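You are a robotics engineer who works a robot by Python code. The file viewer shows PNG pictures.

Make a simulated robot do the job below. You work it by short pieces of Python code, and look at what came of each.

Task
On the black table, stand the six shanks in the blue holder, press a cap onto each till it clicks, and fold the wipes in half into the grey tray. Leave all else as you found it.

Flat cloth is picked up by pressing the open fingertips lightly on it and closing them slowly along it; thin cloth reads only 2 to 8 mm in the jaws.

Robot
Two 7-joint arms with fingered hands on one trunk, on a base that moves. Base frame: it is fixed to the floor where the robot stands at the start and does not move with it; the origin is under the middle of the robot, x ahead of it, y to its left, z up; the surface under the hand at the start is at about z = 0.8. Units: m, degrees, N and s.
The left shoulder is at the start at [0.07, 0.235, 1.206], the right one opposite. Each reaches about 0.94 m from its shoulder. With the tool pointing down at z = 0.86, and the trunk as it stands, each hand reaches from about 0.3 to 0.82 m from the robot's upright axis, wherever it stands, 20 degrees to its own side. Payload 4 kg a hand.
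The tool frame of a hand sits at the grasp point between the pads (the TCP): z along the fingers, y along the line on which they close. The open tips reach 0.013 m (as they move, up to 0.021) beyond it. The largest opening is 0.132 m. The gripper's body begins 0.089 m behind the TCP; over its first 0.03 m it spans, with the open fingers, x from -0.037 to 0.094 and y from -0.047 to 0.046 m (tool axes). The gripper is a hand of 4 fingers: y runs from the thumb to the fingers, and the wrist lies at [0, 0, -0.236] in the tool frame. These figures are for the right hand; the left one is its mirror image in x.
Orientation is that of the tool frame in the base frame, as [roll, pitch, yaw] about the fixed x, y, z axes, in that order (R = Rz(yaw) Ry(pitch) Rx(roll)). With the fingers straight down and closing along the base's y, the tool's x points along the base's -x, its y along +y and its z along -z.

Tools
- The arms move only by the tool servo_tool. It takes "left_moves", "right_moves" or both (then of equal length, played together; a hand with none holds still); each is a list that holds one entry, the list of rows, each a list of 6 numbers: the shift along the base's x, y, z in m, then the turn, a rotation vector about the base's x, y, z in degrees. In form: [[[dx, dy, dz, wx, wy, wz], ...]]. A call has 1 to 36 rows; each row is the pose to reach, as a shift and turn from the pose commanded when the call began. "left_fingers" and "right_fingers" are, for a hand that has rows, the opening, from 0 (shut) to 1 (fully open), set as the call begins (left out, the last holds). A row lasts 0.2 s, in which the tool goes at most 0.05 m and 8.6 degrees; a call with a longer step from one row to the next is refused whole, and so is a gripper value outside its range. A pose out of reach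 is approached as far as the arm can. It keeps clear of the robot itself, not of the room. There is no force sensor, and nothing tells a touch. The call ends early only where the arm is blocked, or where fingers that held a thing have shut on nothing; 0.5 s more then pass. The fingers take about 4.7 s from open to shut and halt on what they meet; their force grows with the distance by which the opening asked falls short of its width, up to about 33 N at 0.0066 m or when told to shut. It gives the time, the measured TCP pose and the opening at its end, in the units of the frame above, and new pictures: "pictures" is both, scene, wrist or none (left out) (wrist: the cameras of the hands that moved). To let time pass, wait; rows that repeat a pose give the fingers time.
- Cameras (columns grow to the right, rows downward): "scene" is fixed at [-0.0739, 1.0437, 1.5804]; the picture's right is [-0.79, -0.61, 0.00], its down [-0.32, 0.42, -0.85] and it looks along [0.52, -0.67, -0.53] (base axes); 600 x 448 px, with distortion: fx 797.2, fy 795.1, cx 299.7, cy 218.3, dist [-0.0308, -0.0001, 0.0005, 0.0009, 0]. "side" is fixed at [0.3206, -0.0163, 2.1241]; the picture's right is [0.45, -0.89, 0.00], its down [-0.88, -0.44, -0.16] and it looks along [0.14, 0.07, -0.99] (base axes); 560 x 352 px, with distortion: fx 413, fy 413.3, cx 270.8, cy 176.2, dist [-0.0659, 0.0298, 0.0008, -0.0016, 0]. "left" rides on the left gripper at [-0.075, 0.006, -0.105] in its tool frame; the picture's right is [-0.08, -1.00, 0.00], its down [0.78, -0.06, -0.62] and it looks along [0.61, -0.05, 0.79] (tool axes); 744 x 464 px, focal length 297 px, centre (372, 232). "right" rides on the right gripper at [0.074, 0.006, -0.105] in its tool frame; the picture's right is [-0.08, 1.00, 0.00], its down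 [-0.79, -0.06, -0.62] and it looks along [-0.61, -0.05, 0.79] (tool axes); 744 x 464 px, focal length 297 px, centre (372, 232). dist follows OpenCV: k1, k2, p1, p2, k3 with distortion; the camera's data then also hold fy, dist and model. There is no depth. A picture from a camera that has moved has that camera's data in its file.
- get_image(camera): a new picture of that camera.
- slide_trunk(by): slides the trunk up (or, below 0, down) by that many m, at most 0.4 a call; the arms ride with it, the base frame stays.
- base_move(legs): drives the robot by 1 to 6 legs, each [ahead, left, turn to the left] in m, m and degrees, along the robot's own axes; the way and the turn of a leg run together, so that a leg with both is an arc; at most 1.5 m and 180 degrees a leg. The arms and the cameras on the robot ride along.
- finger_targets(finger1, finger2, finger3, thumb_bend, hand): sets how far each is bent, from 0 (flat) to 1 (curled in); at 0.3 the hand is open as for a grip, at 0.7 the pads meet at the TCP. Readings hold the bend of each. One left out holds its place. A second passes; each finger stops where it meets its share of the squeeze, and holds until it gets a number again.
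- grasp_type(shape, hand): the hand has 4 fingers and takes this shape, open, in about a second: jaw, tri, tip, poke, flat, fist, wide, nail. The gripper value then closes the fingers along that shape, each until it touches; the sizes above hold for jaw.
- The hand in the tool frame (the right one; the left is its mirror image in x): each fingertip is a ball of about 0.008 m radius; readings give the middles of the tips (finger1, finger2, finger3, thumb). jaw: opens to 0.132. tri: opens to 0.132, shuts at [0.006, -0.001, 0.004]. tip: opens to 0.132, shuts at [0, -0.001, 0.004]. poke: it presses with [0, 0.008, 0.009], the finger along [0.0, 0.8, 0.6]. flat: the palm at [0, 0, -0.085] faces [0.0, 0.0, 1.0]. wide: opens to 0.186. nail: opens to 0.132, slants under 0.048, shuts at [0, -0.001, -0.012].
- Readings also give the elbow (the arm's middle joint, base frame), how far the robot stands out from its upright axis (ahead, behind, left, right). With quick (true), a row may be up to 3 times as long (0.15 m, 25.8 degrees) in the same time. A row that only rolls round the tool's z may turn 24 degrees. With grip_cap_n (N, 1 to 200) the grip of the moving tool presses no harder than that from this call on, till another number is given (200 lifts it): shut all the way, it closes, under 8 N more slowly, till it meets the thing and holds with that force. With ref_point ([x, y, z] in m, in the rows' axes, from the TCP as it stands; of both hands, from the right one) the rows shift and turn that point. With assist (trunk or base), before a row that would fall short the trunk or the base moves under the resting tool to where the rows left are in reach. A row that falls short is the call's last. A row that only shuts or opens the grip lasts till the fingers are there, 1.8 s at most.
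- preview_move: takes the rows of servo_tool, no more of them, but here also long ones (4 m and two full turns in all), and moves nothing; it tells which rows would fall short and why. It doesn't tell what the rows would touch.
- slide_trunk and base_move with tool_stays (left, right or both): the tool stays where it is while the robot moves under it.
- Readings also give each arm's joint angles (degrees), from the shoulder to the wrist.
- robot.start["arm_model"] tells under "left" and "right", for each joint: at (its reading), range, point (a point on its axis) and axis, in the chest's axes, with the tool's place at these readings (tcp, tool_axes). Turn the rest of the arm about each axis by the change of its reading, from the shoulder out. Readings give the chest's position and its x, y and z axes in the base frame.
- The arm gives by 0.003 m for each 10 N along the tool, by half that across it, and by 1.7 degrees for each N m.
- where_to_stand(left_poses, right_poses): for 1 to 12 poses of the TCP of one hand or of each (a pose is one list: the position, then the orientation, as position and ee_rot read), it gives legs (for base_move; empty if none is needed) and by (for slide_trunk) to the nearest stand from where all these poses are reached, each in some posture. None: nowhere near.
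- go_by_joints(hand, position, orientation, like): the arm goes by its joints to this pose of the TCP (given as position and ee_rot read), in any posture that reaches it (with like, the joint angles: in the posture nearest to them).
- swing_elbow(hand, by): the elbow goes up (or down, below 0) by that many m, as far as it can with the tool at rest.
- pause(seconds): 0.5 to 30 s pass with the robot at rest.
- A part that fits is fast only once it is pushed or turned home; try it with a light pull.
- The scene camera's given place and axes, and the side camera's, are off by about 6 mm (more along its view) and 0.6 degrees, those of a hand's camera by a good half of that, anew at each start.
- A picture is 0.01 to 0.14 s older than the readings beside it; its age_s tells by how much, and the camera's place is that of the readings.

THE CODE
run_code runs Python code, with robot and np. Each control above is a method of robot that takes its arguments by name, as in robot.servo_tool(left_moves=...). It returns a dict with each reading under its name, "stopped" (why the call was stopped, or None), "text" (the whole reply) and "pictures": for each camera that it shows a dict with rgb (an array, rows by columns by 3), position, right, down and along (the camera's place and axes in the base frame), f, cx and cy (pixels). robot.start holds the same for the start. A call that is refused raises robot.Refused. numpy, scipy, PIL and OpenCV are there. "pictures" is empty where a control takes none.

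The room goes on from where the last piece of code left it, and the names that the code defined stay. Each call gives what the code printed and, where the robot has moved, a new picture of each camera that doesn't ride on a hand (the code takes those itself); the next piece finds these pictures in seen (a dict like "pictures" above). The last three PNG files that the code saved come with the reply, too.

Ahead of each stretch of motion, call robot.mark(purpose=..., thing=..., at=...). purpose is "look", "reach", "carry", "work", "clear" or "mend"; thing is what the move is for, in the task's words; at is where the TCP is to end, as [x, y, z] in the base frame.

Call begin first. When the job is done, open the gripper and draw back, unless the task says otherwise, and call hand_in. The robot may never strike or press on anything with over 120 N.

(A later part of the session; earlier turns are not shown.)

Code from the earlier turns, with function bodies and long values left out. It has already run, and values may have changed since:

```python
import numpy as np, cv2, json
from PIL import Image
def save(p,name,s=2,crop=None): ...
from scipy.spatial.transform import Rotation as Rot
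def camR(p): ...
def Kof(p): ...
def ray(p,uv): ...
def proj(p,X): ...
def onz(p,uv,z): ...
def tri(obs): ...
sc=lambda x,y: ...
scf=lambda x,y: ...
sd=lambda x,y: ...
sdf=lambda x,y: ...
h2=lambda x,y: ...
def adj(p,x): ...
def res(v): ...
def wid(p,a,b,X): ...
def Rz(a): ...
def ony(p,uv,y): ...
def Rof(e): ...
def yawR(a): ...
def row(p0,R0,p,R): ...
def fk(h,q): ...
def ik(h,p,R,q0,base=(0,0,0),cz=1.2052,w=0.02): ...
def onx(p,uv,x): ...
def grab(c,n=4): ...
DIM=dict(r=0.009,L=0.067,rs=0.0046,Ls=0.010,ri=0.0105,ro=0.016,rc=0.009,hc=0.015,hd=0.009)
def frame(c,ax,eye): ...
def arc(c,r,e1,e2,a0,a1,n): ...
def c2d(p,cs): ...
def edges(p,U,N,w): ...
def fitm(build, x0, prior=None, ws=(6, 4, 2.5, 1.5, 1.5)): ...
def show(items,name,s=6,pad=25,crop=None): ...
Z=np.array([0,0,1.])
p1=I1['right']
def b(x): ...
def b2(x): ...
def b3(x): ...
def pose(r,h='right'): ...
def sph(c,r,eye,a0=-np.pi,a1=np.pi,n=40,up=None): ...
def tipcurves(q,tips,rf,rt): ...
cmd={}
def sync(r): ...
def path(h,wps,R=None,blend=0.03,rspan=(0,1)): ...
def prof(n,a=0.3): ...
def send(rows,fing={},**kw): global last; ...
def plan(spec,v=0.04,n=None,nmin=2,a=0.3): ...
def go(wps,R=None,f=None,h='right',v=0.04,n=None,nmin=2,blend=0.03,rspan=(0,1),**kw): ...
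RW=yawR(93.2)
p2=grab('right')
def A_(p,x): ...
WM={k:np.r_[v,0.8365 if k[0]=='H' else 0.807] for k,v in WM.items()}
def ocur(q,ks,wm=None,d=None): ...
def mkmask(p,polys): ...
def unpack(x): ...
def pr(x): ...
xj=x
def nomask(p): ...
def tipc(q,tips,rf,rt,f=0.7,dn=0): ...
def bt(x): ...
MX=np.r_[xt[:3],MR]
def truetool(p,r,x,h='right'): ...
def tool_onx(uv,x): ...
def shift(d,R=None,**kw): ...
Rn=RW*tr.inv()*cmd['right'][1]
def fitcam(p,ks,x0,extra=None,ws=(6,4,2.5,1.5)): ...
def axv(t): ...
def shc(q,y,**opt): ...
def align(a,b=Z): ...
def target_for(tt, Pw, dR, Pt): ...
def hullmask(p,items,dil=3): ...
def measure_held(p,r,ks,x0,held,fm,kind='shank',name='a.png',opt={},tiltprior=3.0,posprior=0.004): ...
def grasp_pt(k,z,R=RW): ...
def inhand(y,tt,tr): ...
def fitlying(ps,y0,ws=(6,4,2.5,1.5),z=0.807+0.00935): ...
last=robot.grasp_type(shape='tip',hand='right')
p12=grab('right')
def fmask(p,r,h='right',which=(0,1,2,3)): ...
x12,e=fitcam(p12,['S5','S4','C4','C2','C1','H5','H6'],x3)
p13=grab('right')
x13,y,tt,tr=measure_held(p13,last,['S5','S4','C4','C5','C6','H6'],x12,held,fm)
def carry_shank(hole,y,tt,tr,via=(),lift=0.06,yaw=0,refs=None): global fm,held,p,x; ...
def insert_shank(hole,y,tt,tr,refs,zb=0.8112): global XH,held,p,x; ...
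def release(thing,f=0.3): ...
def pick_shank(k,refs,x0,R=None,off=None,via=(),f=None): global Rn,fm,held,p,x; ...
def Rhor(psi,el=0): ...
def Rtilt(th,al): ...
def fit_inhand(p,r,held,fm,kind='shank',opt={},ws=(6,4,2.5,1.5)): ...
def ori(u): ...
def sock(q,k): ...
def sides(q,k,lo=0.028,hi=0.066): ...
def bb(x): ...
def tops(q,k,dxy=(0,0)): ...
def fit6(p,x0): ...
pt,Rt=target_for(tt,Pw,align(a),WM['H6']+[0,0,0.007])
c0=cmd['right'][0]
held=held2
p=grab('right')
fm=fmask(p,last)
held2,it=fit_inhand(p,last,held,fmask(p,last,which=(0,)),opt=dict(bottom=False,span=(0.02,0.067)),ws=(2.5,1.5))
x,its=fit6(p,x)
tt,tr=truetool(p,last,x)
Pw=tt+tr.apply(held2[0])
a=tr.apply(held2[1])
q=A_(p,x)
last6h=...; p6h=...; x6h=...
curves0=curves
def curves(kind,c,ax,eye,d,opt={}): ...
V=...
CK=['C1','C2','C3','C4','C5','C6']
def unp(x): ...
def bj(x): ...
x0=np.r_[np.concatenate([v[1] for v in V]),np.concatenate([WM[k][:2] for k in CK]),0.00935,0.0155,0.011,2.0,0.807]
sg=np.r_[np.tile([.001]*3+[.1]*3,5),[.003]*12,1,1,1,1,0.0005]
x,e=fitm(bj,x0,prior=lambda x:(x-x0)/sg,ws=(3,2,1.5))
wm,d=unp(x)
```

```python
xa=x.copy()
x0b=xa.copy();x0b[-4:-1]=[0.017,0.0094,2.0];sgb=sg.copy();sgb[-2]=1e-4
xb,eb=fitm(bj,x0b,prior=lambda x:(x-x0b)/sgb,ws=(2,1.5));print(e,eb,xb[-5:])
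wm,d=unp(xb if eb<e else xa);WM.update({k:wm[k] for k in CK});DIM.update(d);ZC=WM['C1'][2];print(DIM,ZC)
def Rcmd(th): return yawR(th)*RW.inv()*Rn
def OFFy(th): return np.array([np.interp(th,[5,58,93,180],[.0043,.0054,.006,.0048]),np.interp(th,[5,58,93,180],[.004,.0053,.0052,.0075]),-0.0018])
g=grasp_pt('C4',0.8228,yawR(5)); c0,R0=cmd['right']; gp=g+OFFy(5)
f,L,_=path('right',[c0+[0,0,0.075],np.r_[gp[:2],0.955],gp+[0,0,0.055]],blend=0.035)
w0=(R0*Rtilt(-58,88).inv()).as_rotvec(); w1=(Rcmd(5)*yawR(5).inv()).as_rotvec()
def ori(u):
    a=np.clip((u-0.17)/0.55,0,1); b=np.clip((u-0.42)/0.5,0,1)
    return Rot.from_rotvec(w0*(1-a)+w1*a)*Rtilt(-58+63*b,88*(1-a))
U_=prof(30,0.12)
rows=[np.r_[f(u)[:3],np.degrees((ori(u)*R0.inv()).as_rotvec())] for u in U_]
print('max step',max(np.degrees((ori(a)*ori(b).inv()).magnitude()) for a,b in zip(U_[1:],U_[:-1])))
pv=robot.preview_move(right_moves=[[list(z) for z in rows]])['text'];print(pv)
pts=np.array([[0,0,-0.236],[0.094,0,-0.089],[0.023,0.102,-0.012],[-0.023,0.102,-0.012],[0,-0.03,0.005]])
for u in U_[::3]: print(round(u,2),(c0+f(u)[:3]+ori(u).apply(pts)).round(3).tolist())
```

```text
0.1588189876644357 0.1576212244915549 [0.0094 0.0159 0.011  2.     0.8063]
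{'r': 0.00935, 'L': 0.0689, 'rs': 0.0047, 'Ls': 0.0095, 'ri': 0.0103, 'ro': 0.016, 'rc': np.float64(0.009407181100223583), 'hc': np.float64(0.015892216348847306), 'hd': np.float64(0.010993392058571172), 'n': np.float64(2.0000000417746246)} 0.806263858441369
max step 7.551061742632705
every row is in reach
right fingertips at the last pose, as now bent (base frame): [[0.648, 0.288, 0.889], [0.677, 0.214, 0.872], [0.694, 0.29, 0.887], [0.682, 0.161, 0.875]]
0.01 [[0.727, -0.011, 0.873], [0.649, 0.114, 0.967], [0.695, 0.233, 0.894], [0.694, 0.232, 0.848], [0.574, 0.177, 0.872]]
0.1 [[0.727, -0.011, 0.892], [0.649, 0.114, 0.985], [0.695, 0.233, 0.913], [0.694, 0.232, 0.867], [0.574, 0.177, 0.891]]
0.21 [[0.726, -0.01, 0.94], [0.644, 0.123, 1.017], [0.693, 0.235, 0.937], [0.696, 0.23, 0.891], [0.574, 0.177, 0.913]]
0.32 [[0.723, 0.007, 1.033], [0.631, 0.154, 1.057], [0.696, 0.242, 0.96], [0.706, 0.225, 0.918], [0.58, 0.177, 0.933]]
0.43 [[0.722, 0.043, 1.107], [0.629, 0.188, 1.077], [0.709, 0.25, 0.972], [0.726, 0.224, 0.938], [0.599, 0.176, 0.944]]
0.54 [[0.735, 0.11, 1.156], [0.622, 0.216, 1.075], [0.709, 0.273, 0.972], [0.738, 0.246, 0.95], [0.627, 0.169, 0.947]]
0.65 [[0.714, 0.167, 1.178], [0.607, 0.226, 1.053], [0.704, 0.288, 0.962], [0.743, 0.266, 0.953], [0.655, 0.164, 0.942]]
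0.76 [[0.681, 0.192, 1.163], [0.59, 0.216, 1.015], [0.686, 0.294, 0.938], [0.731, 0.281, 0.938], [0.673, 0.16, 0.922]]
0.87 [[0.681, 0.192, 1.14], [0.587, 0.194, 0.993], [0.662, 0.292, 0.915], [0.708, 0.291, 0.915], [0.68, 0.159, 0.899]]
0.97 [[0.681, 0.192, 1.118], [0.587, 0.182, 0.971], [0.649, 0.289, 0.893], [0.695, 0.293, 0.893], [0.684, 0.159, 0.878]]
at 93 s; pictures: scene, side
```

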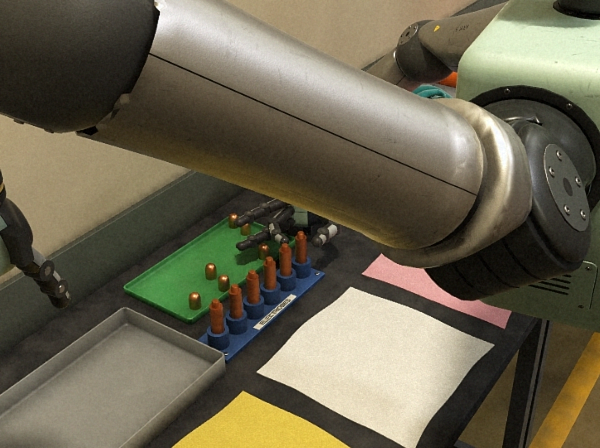

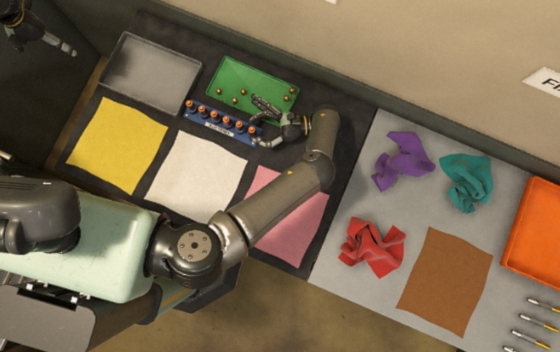

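```python
g=grasp_pt('C2',0.8225,yawR(5)); gp=g+OFFy(5)
f,L,_=path('right',[c0+[0,0,0.08],np.r_[gp[:2],0.955],gp+[0,0,0.045]],blend=0.035)
def ori(u):
    a=np.clip((u-0.14)/0.52,0,1); b=np.clip((u-0.38)/0.5,0,1)
    return Rot.from_rotvec(w0*(1-a)+w1*a)*Rtilt(-58+63*b,88*(1-a))
U_=prof(30,0.12)
rows=[np.r_[f(u)[:3],np.degrees((ori(u)*R0.inv()).as_rotvec())] for u in U_]
print('max step',max(np.degrees((ori(a)*ori(b).inv()).magnitude()) for a,b in zip(U_[1:],U_[:-1])))
pv=robot.preview_move(right_moves=[[list(z) for z in rows]])['text'];print(pv)
assert pv.startswith('every')
robot.mark(purpose='reach',thing='cap',at=list(g))
send({'right':rows})
def fitcam2(p,ks,x0,ws=(6,4,2.5,1.5)):
    return fitm(lambda x:ocur(A_(p,x),ks),x0,prior=lambda x:np.r_[(x[:3]-x0[:3])/[0.003,0.003,0.001],(x[3:]-x0[3:])/0.05],ws=ws)
p=grab('right');p['mask']=fmask(p,last)
x,e=fitcam2(p,['C2','C3','C4','C1','C5'],np.array([0.0012,-0.0046,0.0042,0.0,-0.1,-0.15]));print(x*[1e3,1e3,1e3,1,1,1],e)
tt,tr=truetool(p,last,x);print('OFF',cmd['right'][0]-tt,last['right_fingertips'])
show(ocur(A_(p,x),CK),'a.png',crop=(0,0,744,464))
```

```text
max step 7.827971157684446
every row is in reach
right fingertips at the last pose, as now bent (base frame): [[0.641, 0.396, 0.878], [0.67, 0.322, 0.862], [0.687, 0.398, 0.876], [0.675, 0.27, 0.865]]
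right t 99.7 pos [0.673  0.2971 0.8681] err mm [-1.5 -0.9  2.4] rot [-0.3  0.1 -0.1] w 0.037
[ 0.6858 -5.5026  3.2432 -0.0009  0.1592  0.1086] 0.24314475220308424
OFF [ 0.0052  0.0032 -0.003 ] [[0.0231, 0.1007, -0.0104], [0.0005, 0.026, 0.0051], [-0.023, 0.0999, -0.0095], [0.0003, -0.027, 0.0031]]
at 100 s; pictures: scene, side, a.png
```

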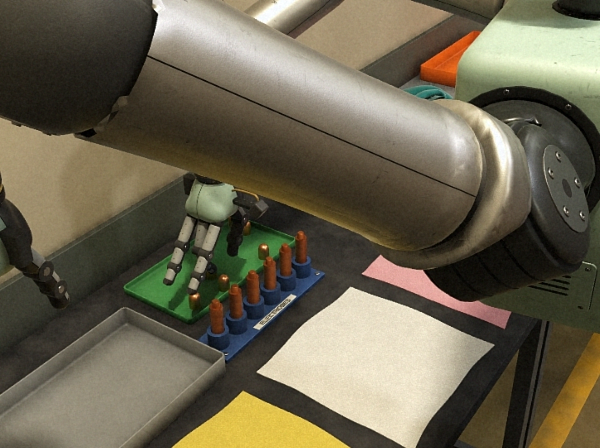

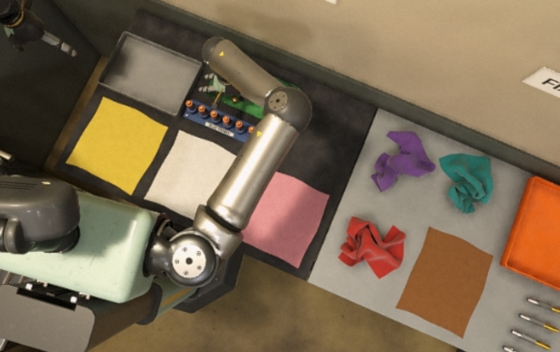

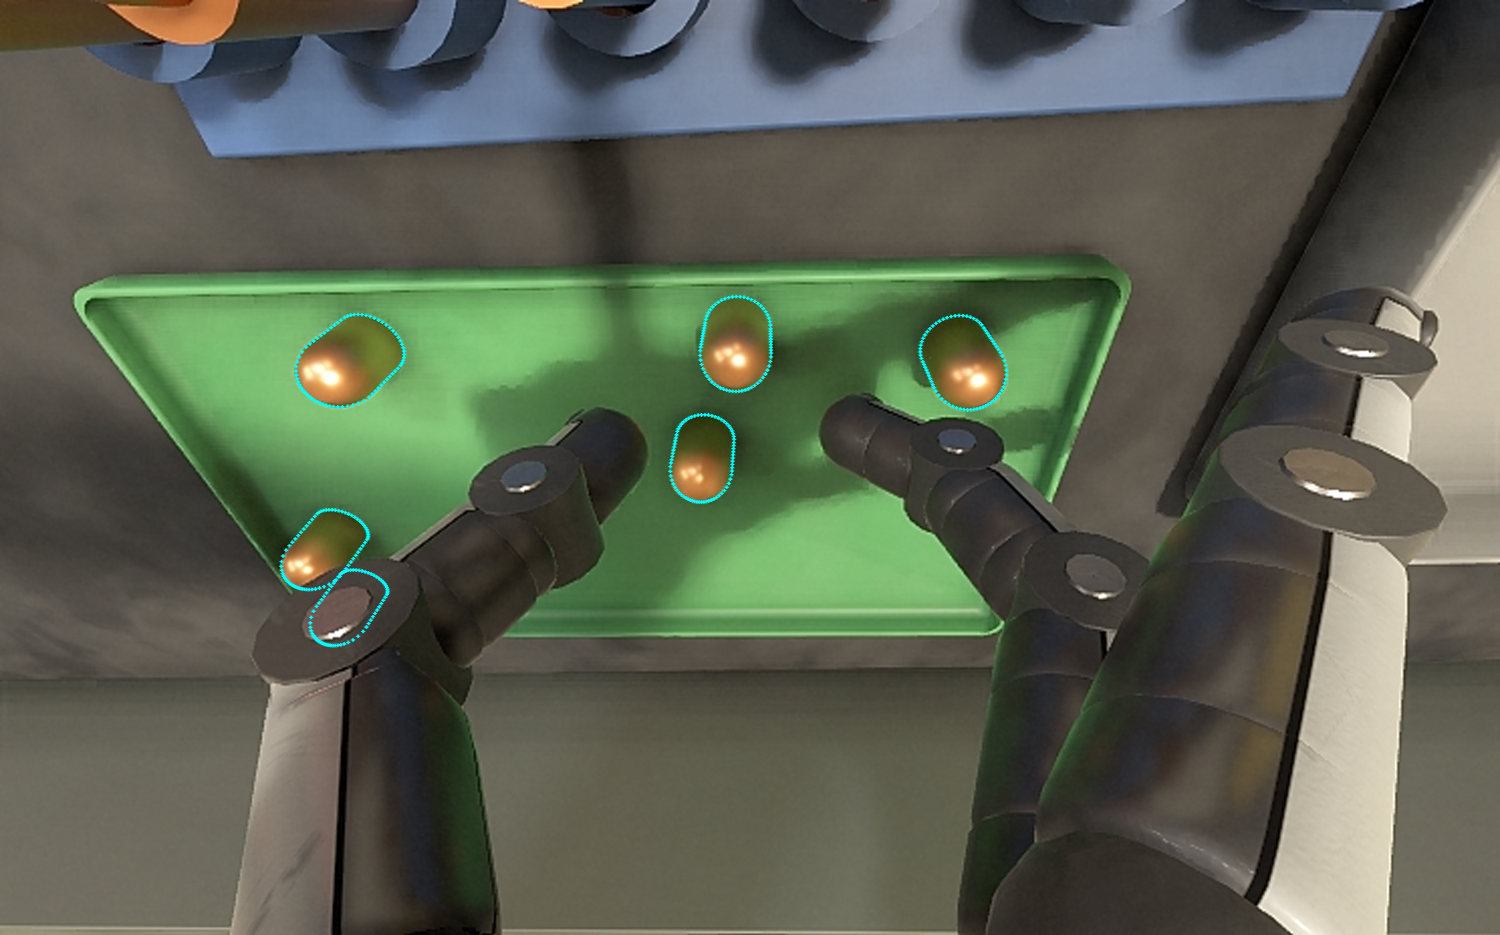

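```python
g=grasp_pt('C2',0.8222,tr); dl=g-tt; c0=cmd['right'][0]
go([c0+[dl[0],dl[1],-0.015],c0+dl],v=0.02,blend=0.012)
pb=grab('right');pb['mask']=fmask(pb,last)
x,e=fitcam2(pb,['C2','C3','C4','C1'],x);tt,tr=truetool(pb,last,x);cb=tr.inv().apply(WM['C2']-tt);print('cap in tool',cb*1e3,e)
assert abs(cb[0])<0.0015 and abs(cb[1]+0.001)<0.002
send({'right':[[0]*6]},{'right':0.0},grip_cap_n=22);print(last['right_fingertips'])
p=grab('right');fm=fmask(p,last,which=(0,))
held,it=fit_inhand(p,last,(cb,np.array([0,0,-1.])),fm,kind='cap',opt=dict(sides=False),ws=(4,2.5,1.5));show(it,'a.png',s=9,pad=30)
```

```text
right t 100.7 pos [0.6732 0.2957 0.8211] err mm [-2.2 -1.5  1.9] rot [-0.3  0.1 -0.1] w 0.037
cap in tool [-0.9465 -0.4859 15.3275] 0.22551452831014146
right t 102.6 pos [0.6732 0.2956 0.8214] err mm [-2.2 -1.6  2.2] rot [-0.3  0.1 -0.2] w 0.0179
[[0.0225, 0.0914, -0.0029], [-0.0005, 0.0128, 0.0037], [-0.0227, 0.0917, -0.0031], [0.0004, -0.0163, 0.0019]]
in hand [-2.3 -0.7 17.1] [-0.075 -0.033 -0.997] 0.19
at 103 s; pictures: scene, side, a.png
```

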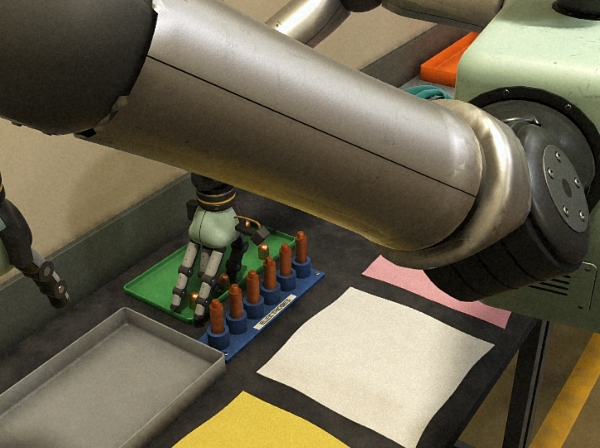

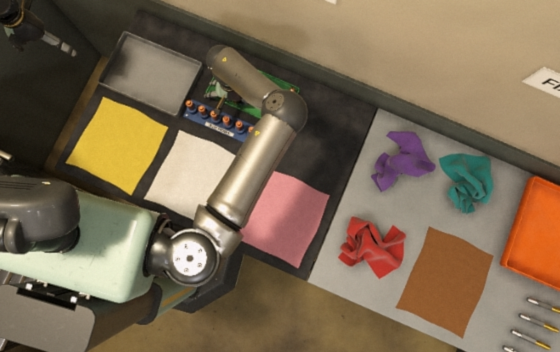

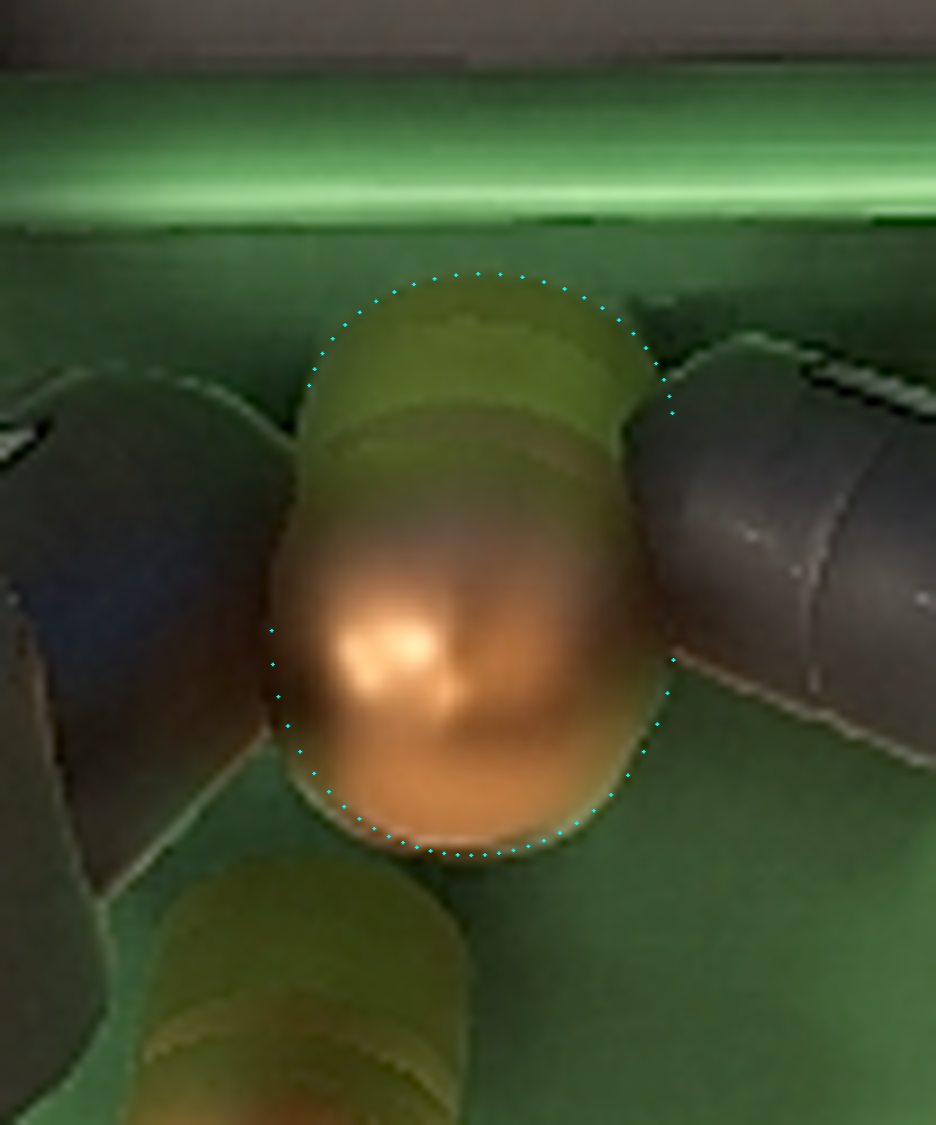

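```python
def fit_cap(p,r,h0,sz=0.0004,st=0.03,ws=(4,2.5,1.5),sx=0.003):
    tp,tR=pose(r);q=A_(p,MX);q['mask']=fmask(p,r,which=(0,))
    ax=lambda y:np.array([y[3],y[4],-1])/np.linalg.norm([y[3],y[4],1])
    cv=lambda y:[(q,curves('cap',tp+tR.apply(y[:3]),tR.apply(ax(y)),q['position'],DIM,dict(sides=False,fb=0.8,fd=0.8)))]
    y0=np.r_[h0[0],h0[1][:2]];y,e=fitm(cv,y0,prior=lambda y:(y-y0)/[sx,0.003,sz/3,st,0.1],ws=ws)
    print('cap in hand',(y[:3]*1e3).round(1),ax(y).round(3),round(e,2));return (y[:3],ax(y)),cv(y)
lastb=last
held,it=fit_cap(p,last,(cb+[0,0,0.0003],np.array([0,0,-1.])))
ZS=0.8809
TOP={k:np.r_[WM[k][:2],ZS] for k in WM if k[0]=='H'}
def ring(q,k): return [(q,[arc(WM[k],DIM['ro'],*frame(WM[k],Z,q['position'])[1:3],-2.2,2.2,40)])]
def topc(q,k,xy,z=None):
    top=np.r_[xy,ZS if z is None else z];a=top-np.r_[WM[k][:2],0.824];a/=np.linalg.norm(a)
    return [(q,curves('shank',top-a*DIM['L'],a,q['position'],DIM,dict(bottom=False,span=(0.035,0.067))))]
def carry_cap(k,th,hov=0.012,via=()):
    global p,x,held
    R=Rcmd(th); R=align(yawR(th).apply(held[1]))*R; c0=cmd['right'][0]
    pt=TOP[k]+[0,0,0.0095+hov]-R.apply(held[0])+OFFy(th)+[-0.001,0,0]
    robot.mark(purpose='carry',thing='cap',at=list(pt-[0,0,0.0095+hov]))
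    go([np.r_[c0[:2],0.94]]+[np.r_[v,0.942] for v in via]+[np.r_[pt[:2],0.942],pt],R=R,rspan=(0.3,0.92),blend=[0.025]*(1+len(via))+[0.018],v=0.035)
    p=grab('right');held,it=fit_cap(p,last,held,ws=(3,2,1.5));return it
it=carry_cap('H3',63)
print(last['right_fingertips']);save(p,'a.png',3,(130,0,620,380))
```

```text
cap in hand [-1.5 -0.4 15.6] [-0.069 -0.08  -0.994] 0.22
right t 106.2 pos [0.5861 0.3202 0.9184] err mm [-1.6 -0.8  2.4] rot [0.1 0.  0. ] w 0.0165
cap in hand [-1.5 -0.1 15.6] [-0.066 -0.076 -0.995] 0.18
[[0.0232, 0.0777, 0.004], [-0.0002, 0.0143, 0.0044], [-0.0231, 0.0778, 0.0045], [-0.0001, -0.0163, 0.003]]
at 106 s; pictures: scene, side, a.png
```

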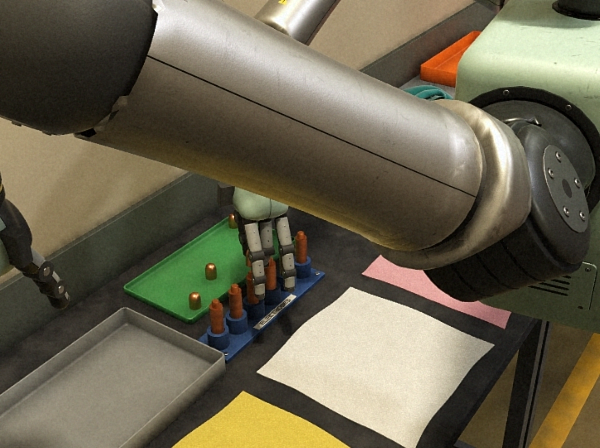

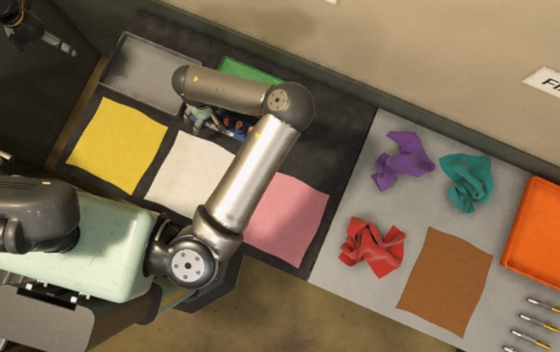

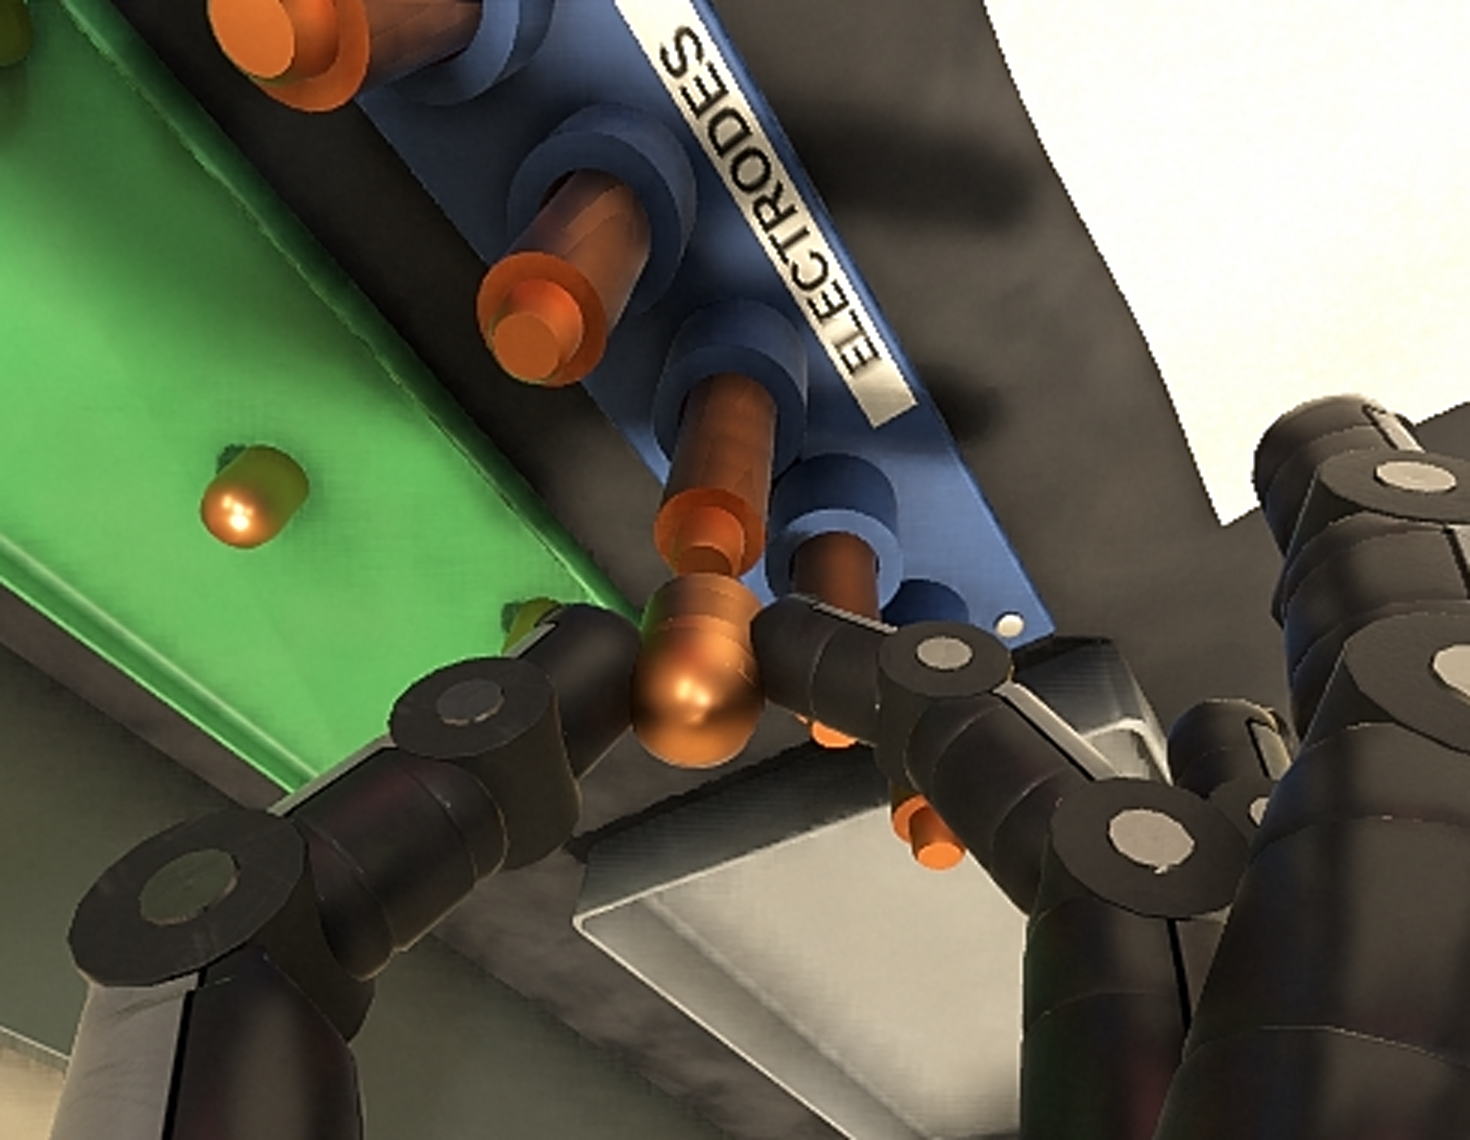

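```python
lb=dict(lastb);lb['right_position']=[0.6732,0.2957,0.8211]
hb,itb=fit_cap(pb,lb,(cb,np.array([0,0,-1.])))
h_,it=fit_cap(p,last,held)
A=show(itb,None,s=8,crop=(325,175,405,270));Bm=show(it,None,s=8,crop=(325,175,405,270));Image.fromarray(np.hstack([A,Bm])).save('a.png')
Image.fromarray(np.hstack([cv2.resize(z['rgb'][175:270,325:405],None,fx=8,fy=8,interpolation=cv2.INTER_CUBIC) for z in (pb,p)])).save('b.png')
```

```text
cap in hand [-0.7 -0.3 15.3] [-0.025 -0.021 -0.999] 0.18
cap in hand [-1.5 -0.1 15.6] [-0.064 -0.076 -0.995] 0.17
at 106 s; pictures: a.png, b.png
```

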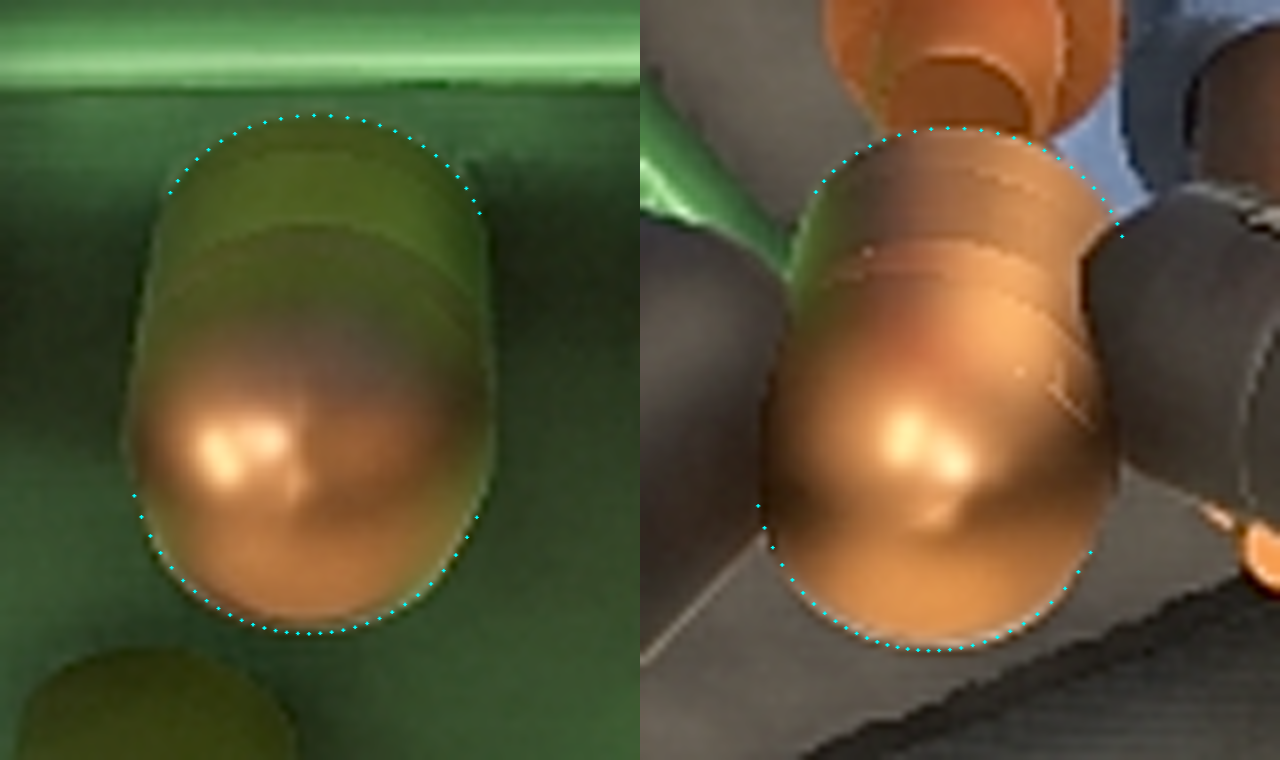

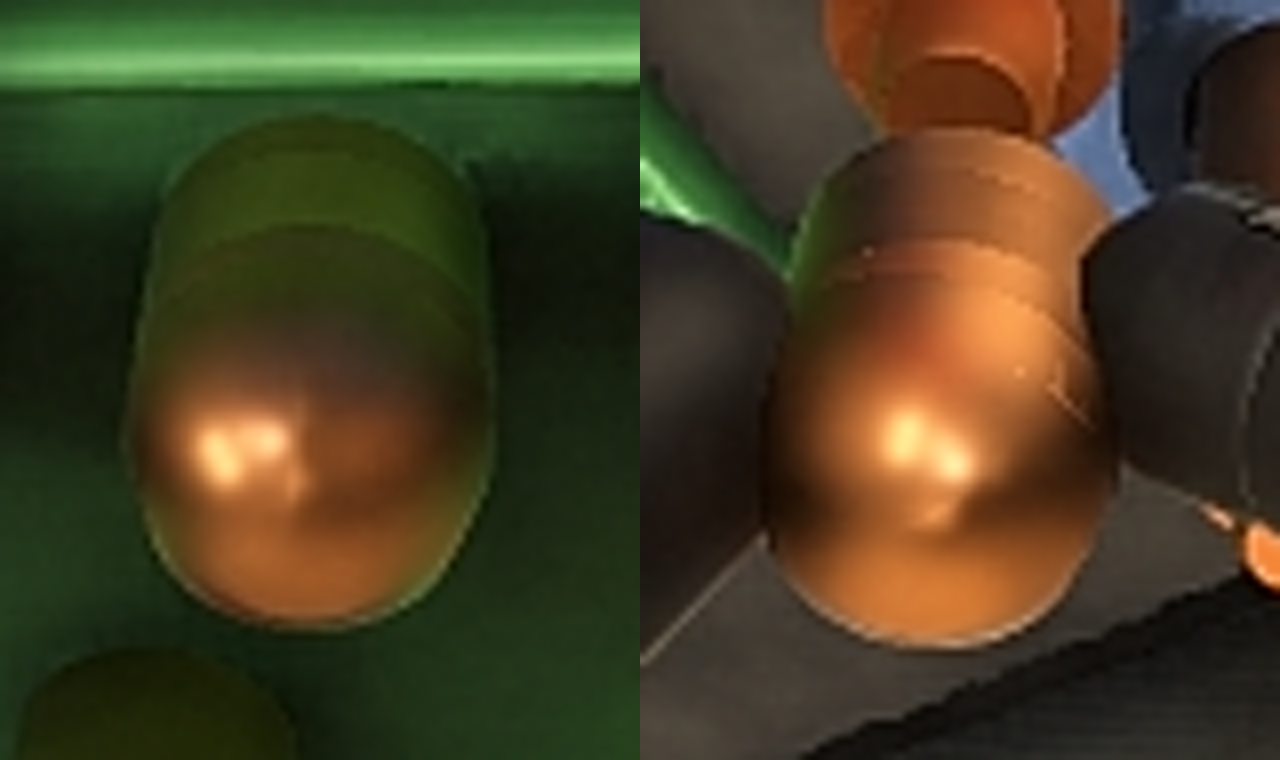

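```python
BIAS=np.array([-0.025,-0.021,0])
def cap_est(p,r,zc,y0=(-0.0007,-0.0003)):
    h,it=fit_cap(p,r,(np.r_[y0,zc],np.array([0,-0.03,-1.])+BIAS),sz=0.0006,st=0.01,ws=(3,2,1.5))
    a=h[1]-BIAS;return (h[0],a/np.linalg.norm(a)),it
held,it=cap_est(p,last,cb[2]-0.001)
def fit_top(p,r,k,others,caps,x0,it,ws=(5,3,2,1.5)):
    p['mask']=fmask(p,r)|hullmask(p,it,2)
    ks=[k]+others
    def bb(x):
        q=A_(p,x[:6]);return sum([ring(q,j) for j in ks]+[topc(q,j,x[6+2*i:8+2*i]) for i,j in enumerate(ks) if j not in CAPPED],[])+ocur(q,caps)
    z0=np.r_[x0,np.concatenate([TOP[j][:2] for j in ks])]
    sg=np.r_[0.003,0.003,0.0015,[0.1]*3,[0.001]*(2*len(ks))]
    x,e=fitm(bb,z0,prior=lambda x:(x-z0)/sg,ws=ws);print('cam',(x[:6]*[1e3,1e3,1e3,1,1,1]).round(2),'tops',((x[6:]-z0[6:])*1e3).round(1),round(e,2))
    return x[:6],np.r_[x[6:8],ZS],bb(x)
CAPPED=set()
x,top,its=fit_top(p,last,'H3',['H4','H5','H2'],['C3'],np.array([0.0042,-0.0062,0.003,0.2,-0.3,-0.25]),it)
tt,tr=truetool(p,last,x);Pw=tt+tr.apply(held[0]);a=tr.apply(held[1]);print('cap rel shoulder',(Pw-top)*1e3,a,'OFF',cmd['right'][0]-tt)
q=A_(p,x);show(its+[(q,curves('cap',Pw,a,q['position'],DIM))],'a.png',crop=(180,0,480,280))
```

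```text
cap in hand [-0.9 -0.1 14.3] [-0.025 -0.069 -0.997] 0.15
cam [ 2.25 -6.38  2.19  0.2  -0.54 -0.25] tops [-0.2 -0.5 -0.5  0.1  0.6 -0.  -0.5  0.1] 0.25
cap rel shoulder [-1.0578  1.0856 23.9346] [-0.0636 -0.0521  0.9966] OFF [ 0.0049  0.0044 -0.003 ]
at 106 s; pictures: a.png
```

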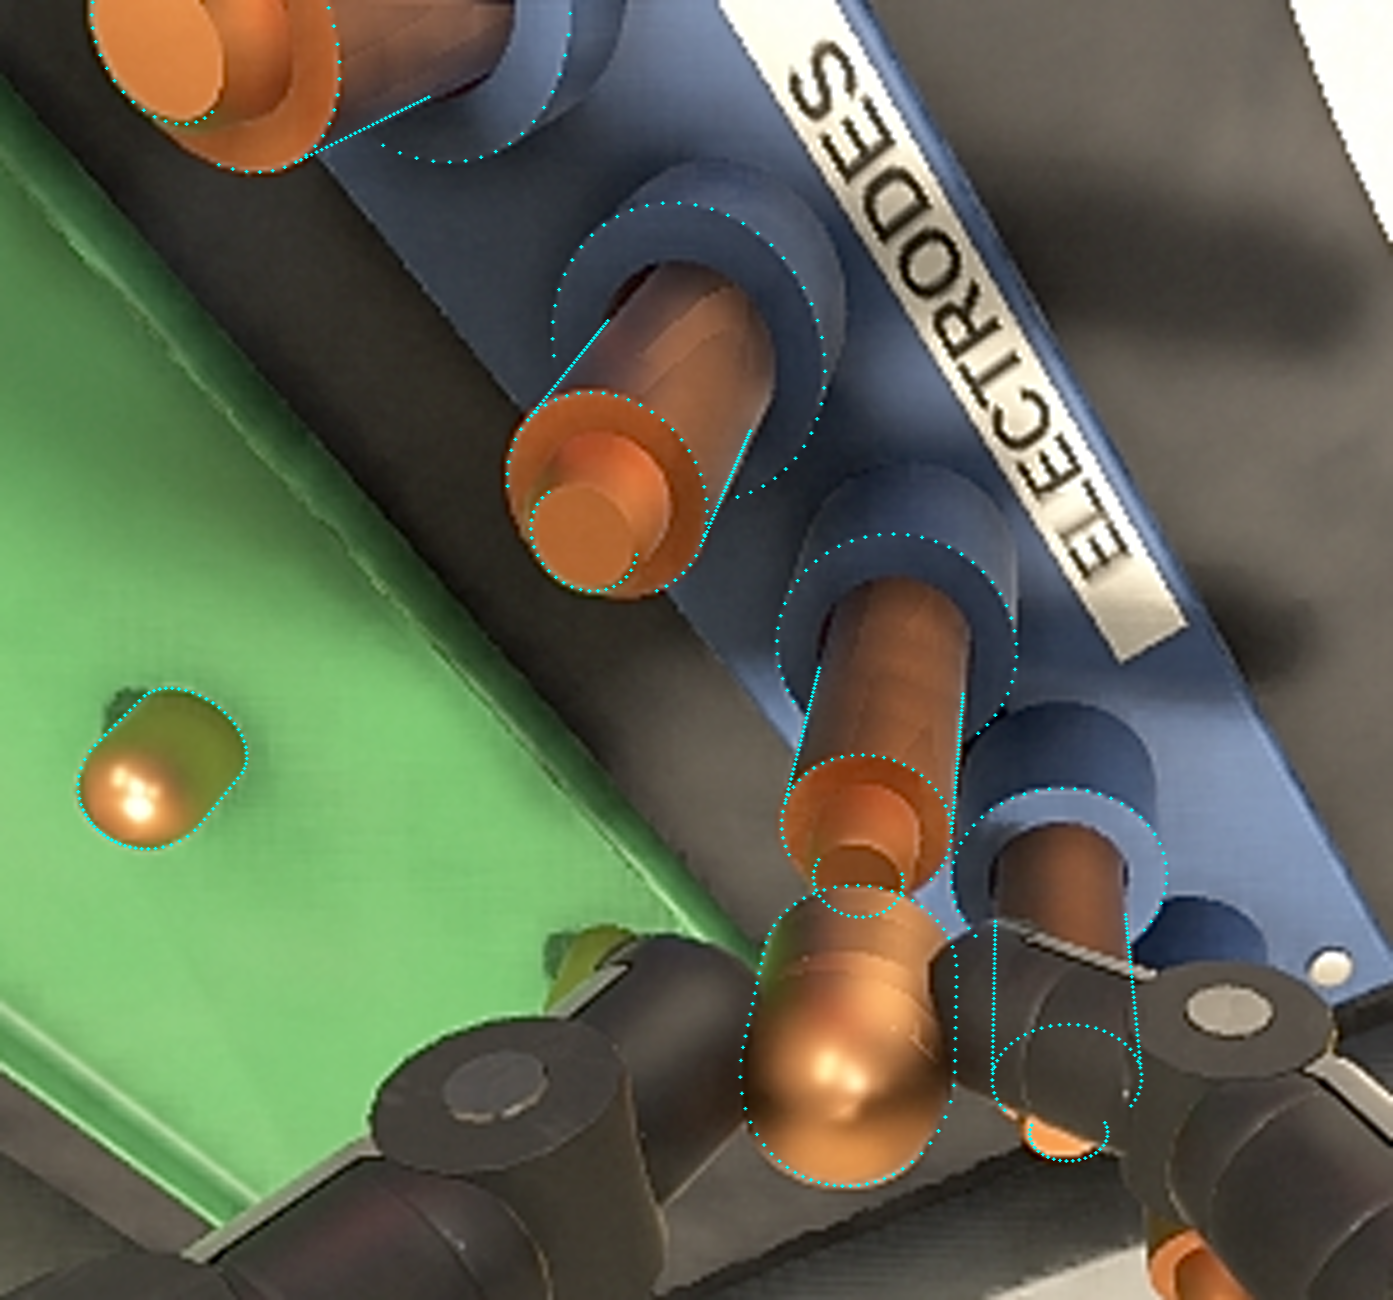

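```python
def lower_cap(top,Pw,a,tt,zs):
    dR=align(a); c0,R0=cmd['right']; rows=[]; h0=Pw[2]-top[2]
    for k,z in zip([0.7]+[1]*20,zs):
        r_=Rot.from_rotvec(dR.as_rotvec()*k); P_=np.r_[Pw[:2]+(top[:2]-Pw[:2])*k,top[2]+z]
        pt,Rt=target_for(tt,Pw,r_,P_); rows.append(np.r_[pt-c0,np.degrees(r_.as_rotvec())])
    return send({'right':rows})
lower_cap(top,Pw,a,tt,[0.020,0.015,0.011,0.0075,0.0045])
def check_cap(k,others,caps,name='a.png'):
    global p,x
    p=grab('right');h,it=cap_est(p,last,held[0][2],held[0][:2])
    x,top,its=fit_top(p,last,k,others,caps,x,it,ws=(3,2,1.5))
    tt,tr=truetool(p,last,x);Pw=tt+tr.apply(h[0]);a=tr.apply(h[1]);print('cap rel shoulder',((Pw-top)*1e3).round(1),a,'tool z',tt[2].round(4),'tips',last['right_fingertips'][1],last['right_fingertips'][3])
    if name: save(p,name,9,(310,140,420,275))
    return top,Pw,a,tt
top2,Pw,a,tt=check_cap('H3',['H4','H5','H2'],['C3'])
```

```text
right t 107.6 pos [0.5881 0.3195 0.8986] err mm [-1.6 -1.2  1.9] rot [0.1 0.1 0.1] w 0.0165
cap in hand [-1.  -0.2 14.3] [-0.026 -0.071 -0.997] 0.13
cam [ 2.62 -6.67  2.44  0.2  -0.55 -0.23] tops [-0.3 -0.3 -0.5  0.1  0.6  0.  -0.1 -0.6] 0.25
cap rel shoulder [-0.  -0.3  4. ] [ 0.003  -0.0006  1.    ] tool z 0.8992 tips [-0.0002, 0.0143, 0.0044] [-0.0001, -0.0163, 0.003]
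at 108 s; pictures: scene, side, a.png
```

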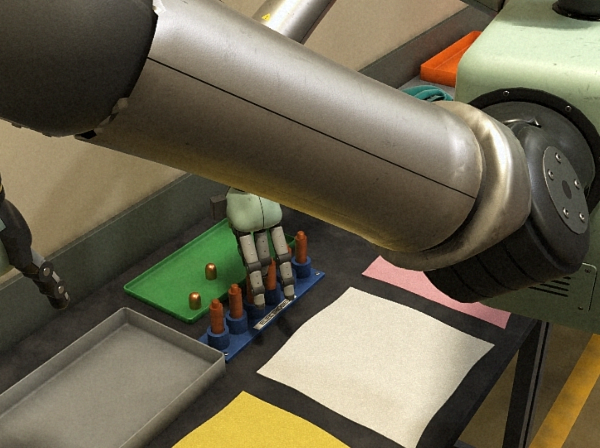

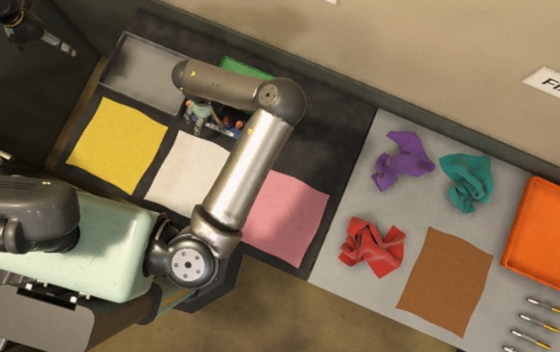

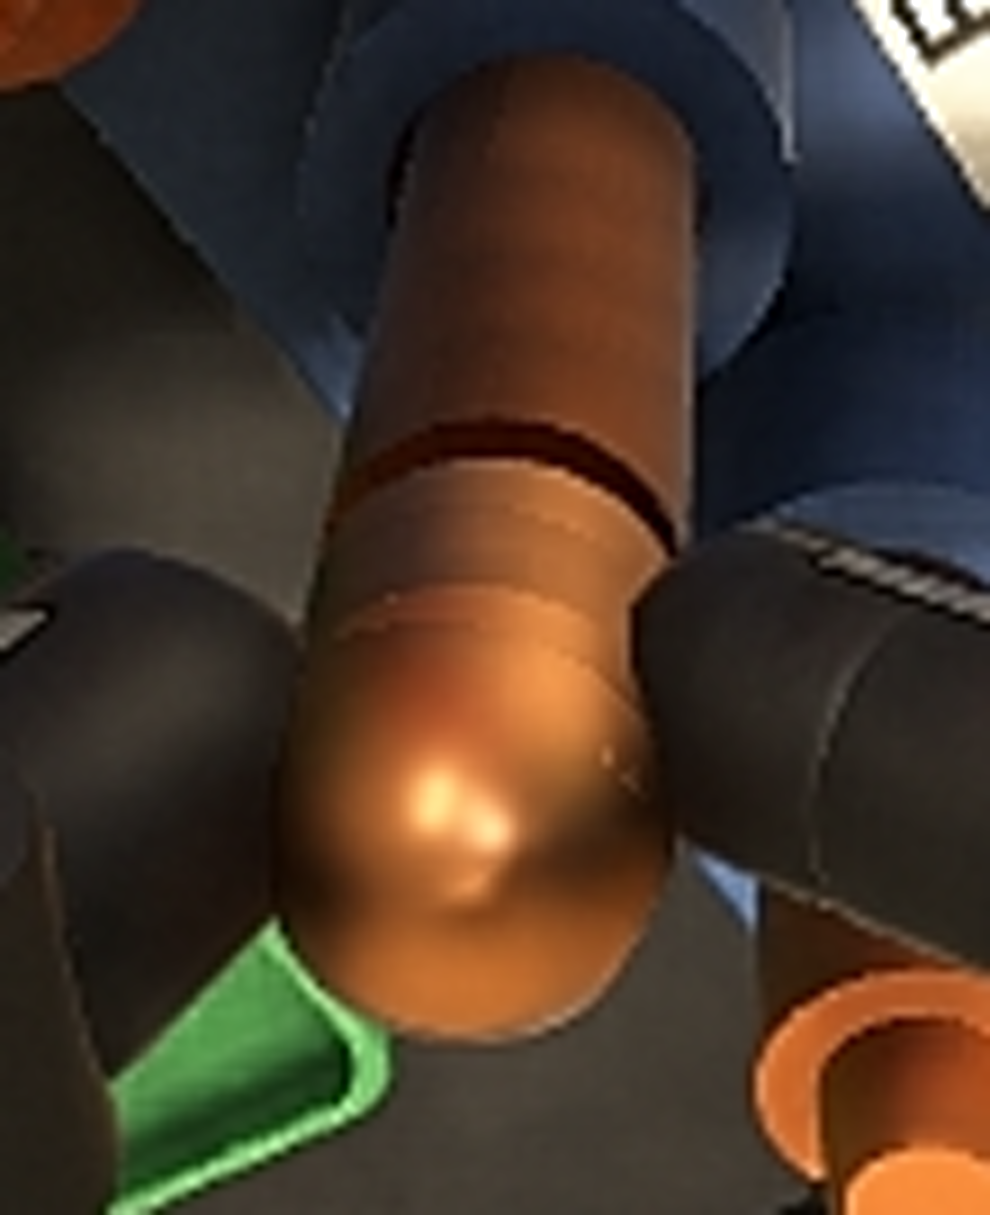

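```python
robot.mark(purpose='work',thing='cap',at=list(cmd['right'][0]-[0,0,0.004]))
send({'right':[[0,0,-z,0,0,0] for z in (0.002,0.004,0.006,0.008,0.009)]},grip_cap_n=30)
top2,Pw,a,tt=check_cap('H3',['H4','H5','H2'],['C3'])
```

```text
right t 108.8 pos [0.5882 0.3195 0.8942] err mm [-1.5 -1.2  6.5] rot [ 0.2 -0.2  0.1] w 0.0168
cap in hand [-1.8  0.2 14.3] [-0.043 -0.066 -0.997] 0.17
cam [ 2.65 -6.54  2.35  0.19 -0.55 -0.19] tops [-1.  -1.1 -0.5  0.   0.6 -0.  -0.2 -0.7] 0.25
cap rel shoulder [ 0.9  1.4 -0.3] [0.0017 0.0155 0.9999] tool z 0.8949 tips [-0.0002, 0.0143, 0.0044] [0.0, -0.0148, 0.0012]
at 109 s; pictures: scene, side, a.png
```

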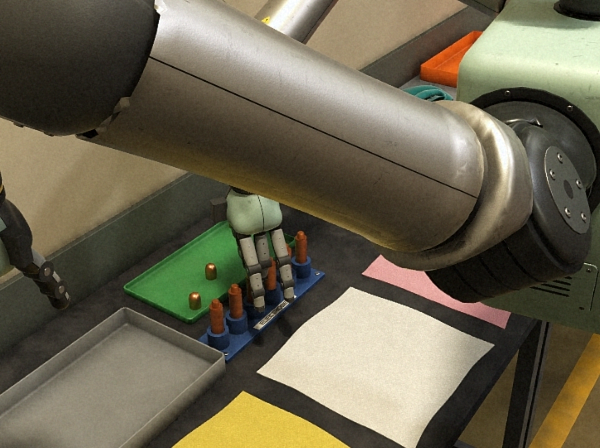

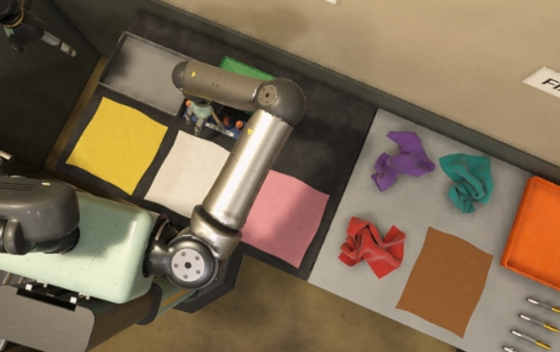

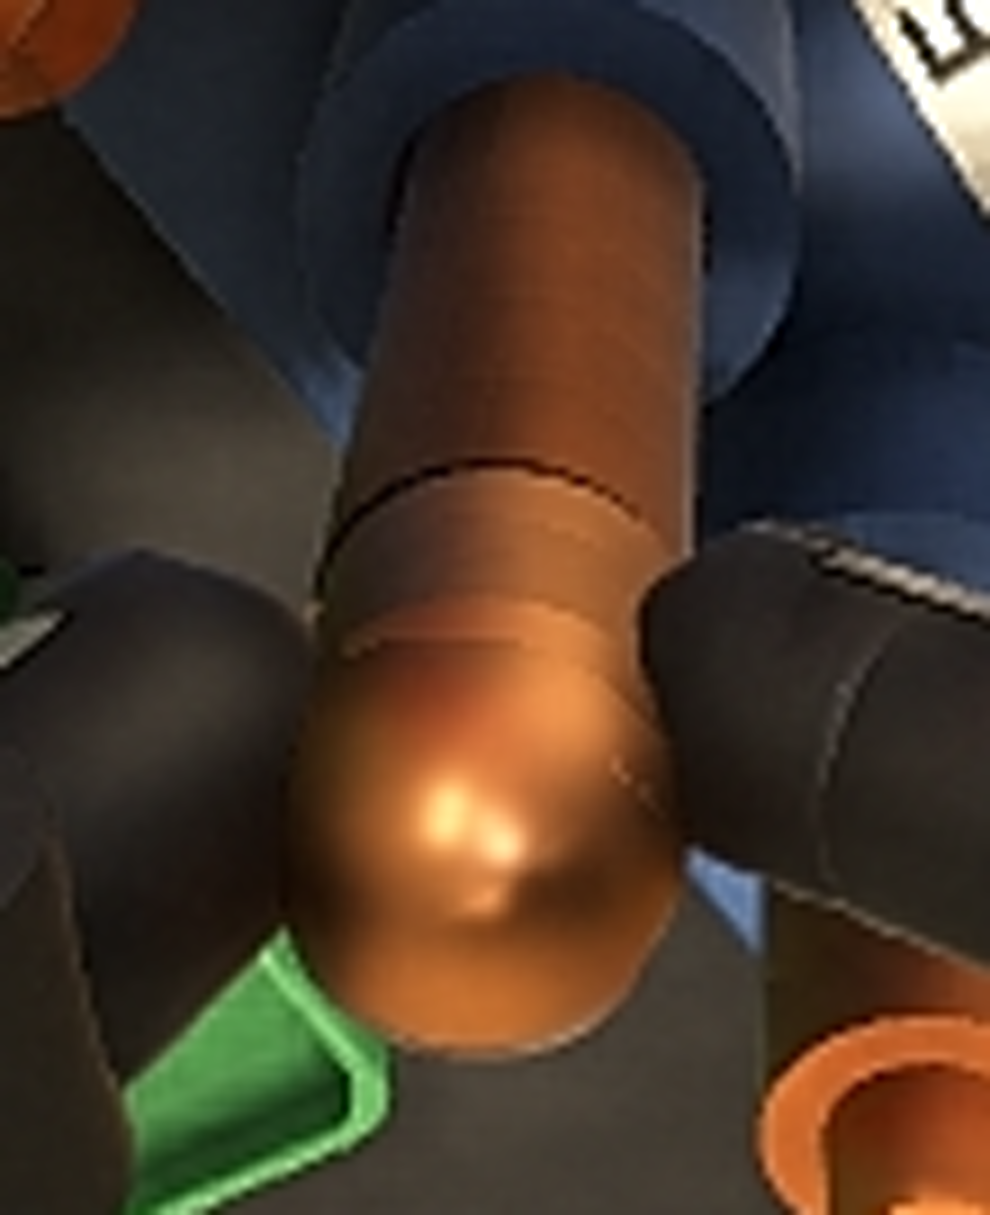

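```python
pA=p
send({'right':[[0,0,-z,0,0,0] for z in (0.002,0.004,0.0045)]})
top2,Pw,a,tt=check_cap('H3',['H4','H5','H2'],['C3'])
```

```text
right t 109.4 pos [0.5888 0.3198 0.8926] err mm [-0.9 -0.9  9.4] rot [ 0.2 -0.2  0.1] w 0.0168
cap in hand [-1.8  0.3 14.3] [-0.085 -0.054 -0.995] 0.24
cam [ 2.68 -6.65  2.36  0.17 -0.52 -0.19] tops [-1.2 -0.6 -0.6  0.   0.6  0.  -0.3 -0.7] 0.25
cap rel shoulder [ 1.5  1.2 -2. ] [0.0097 0.0585 0.9982] tool z 0.8932 tips [-0.0002, 0.0143, 0.0044] [0.0, -0.0148, 0.0012]
at 109 s; pictures: scene, side, a.png
```

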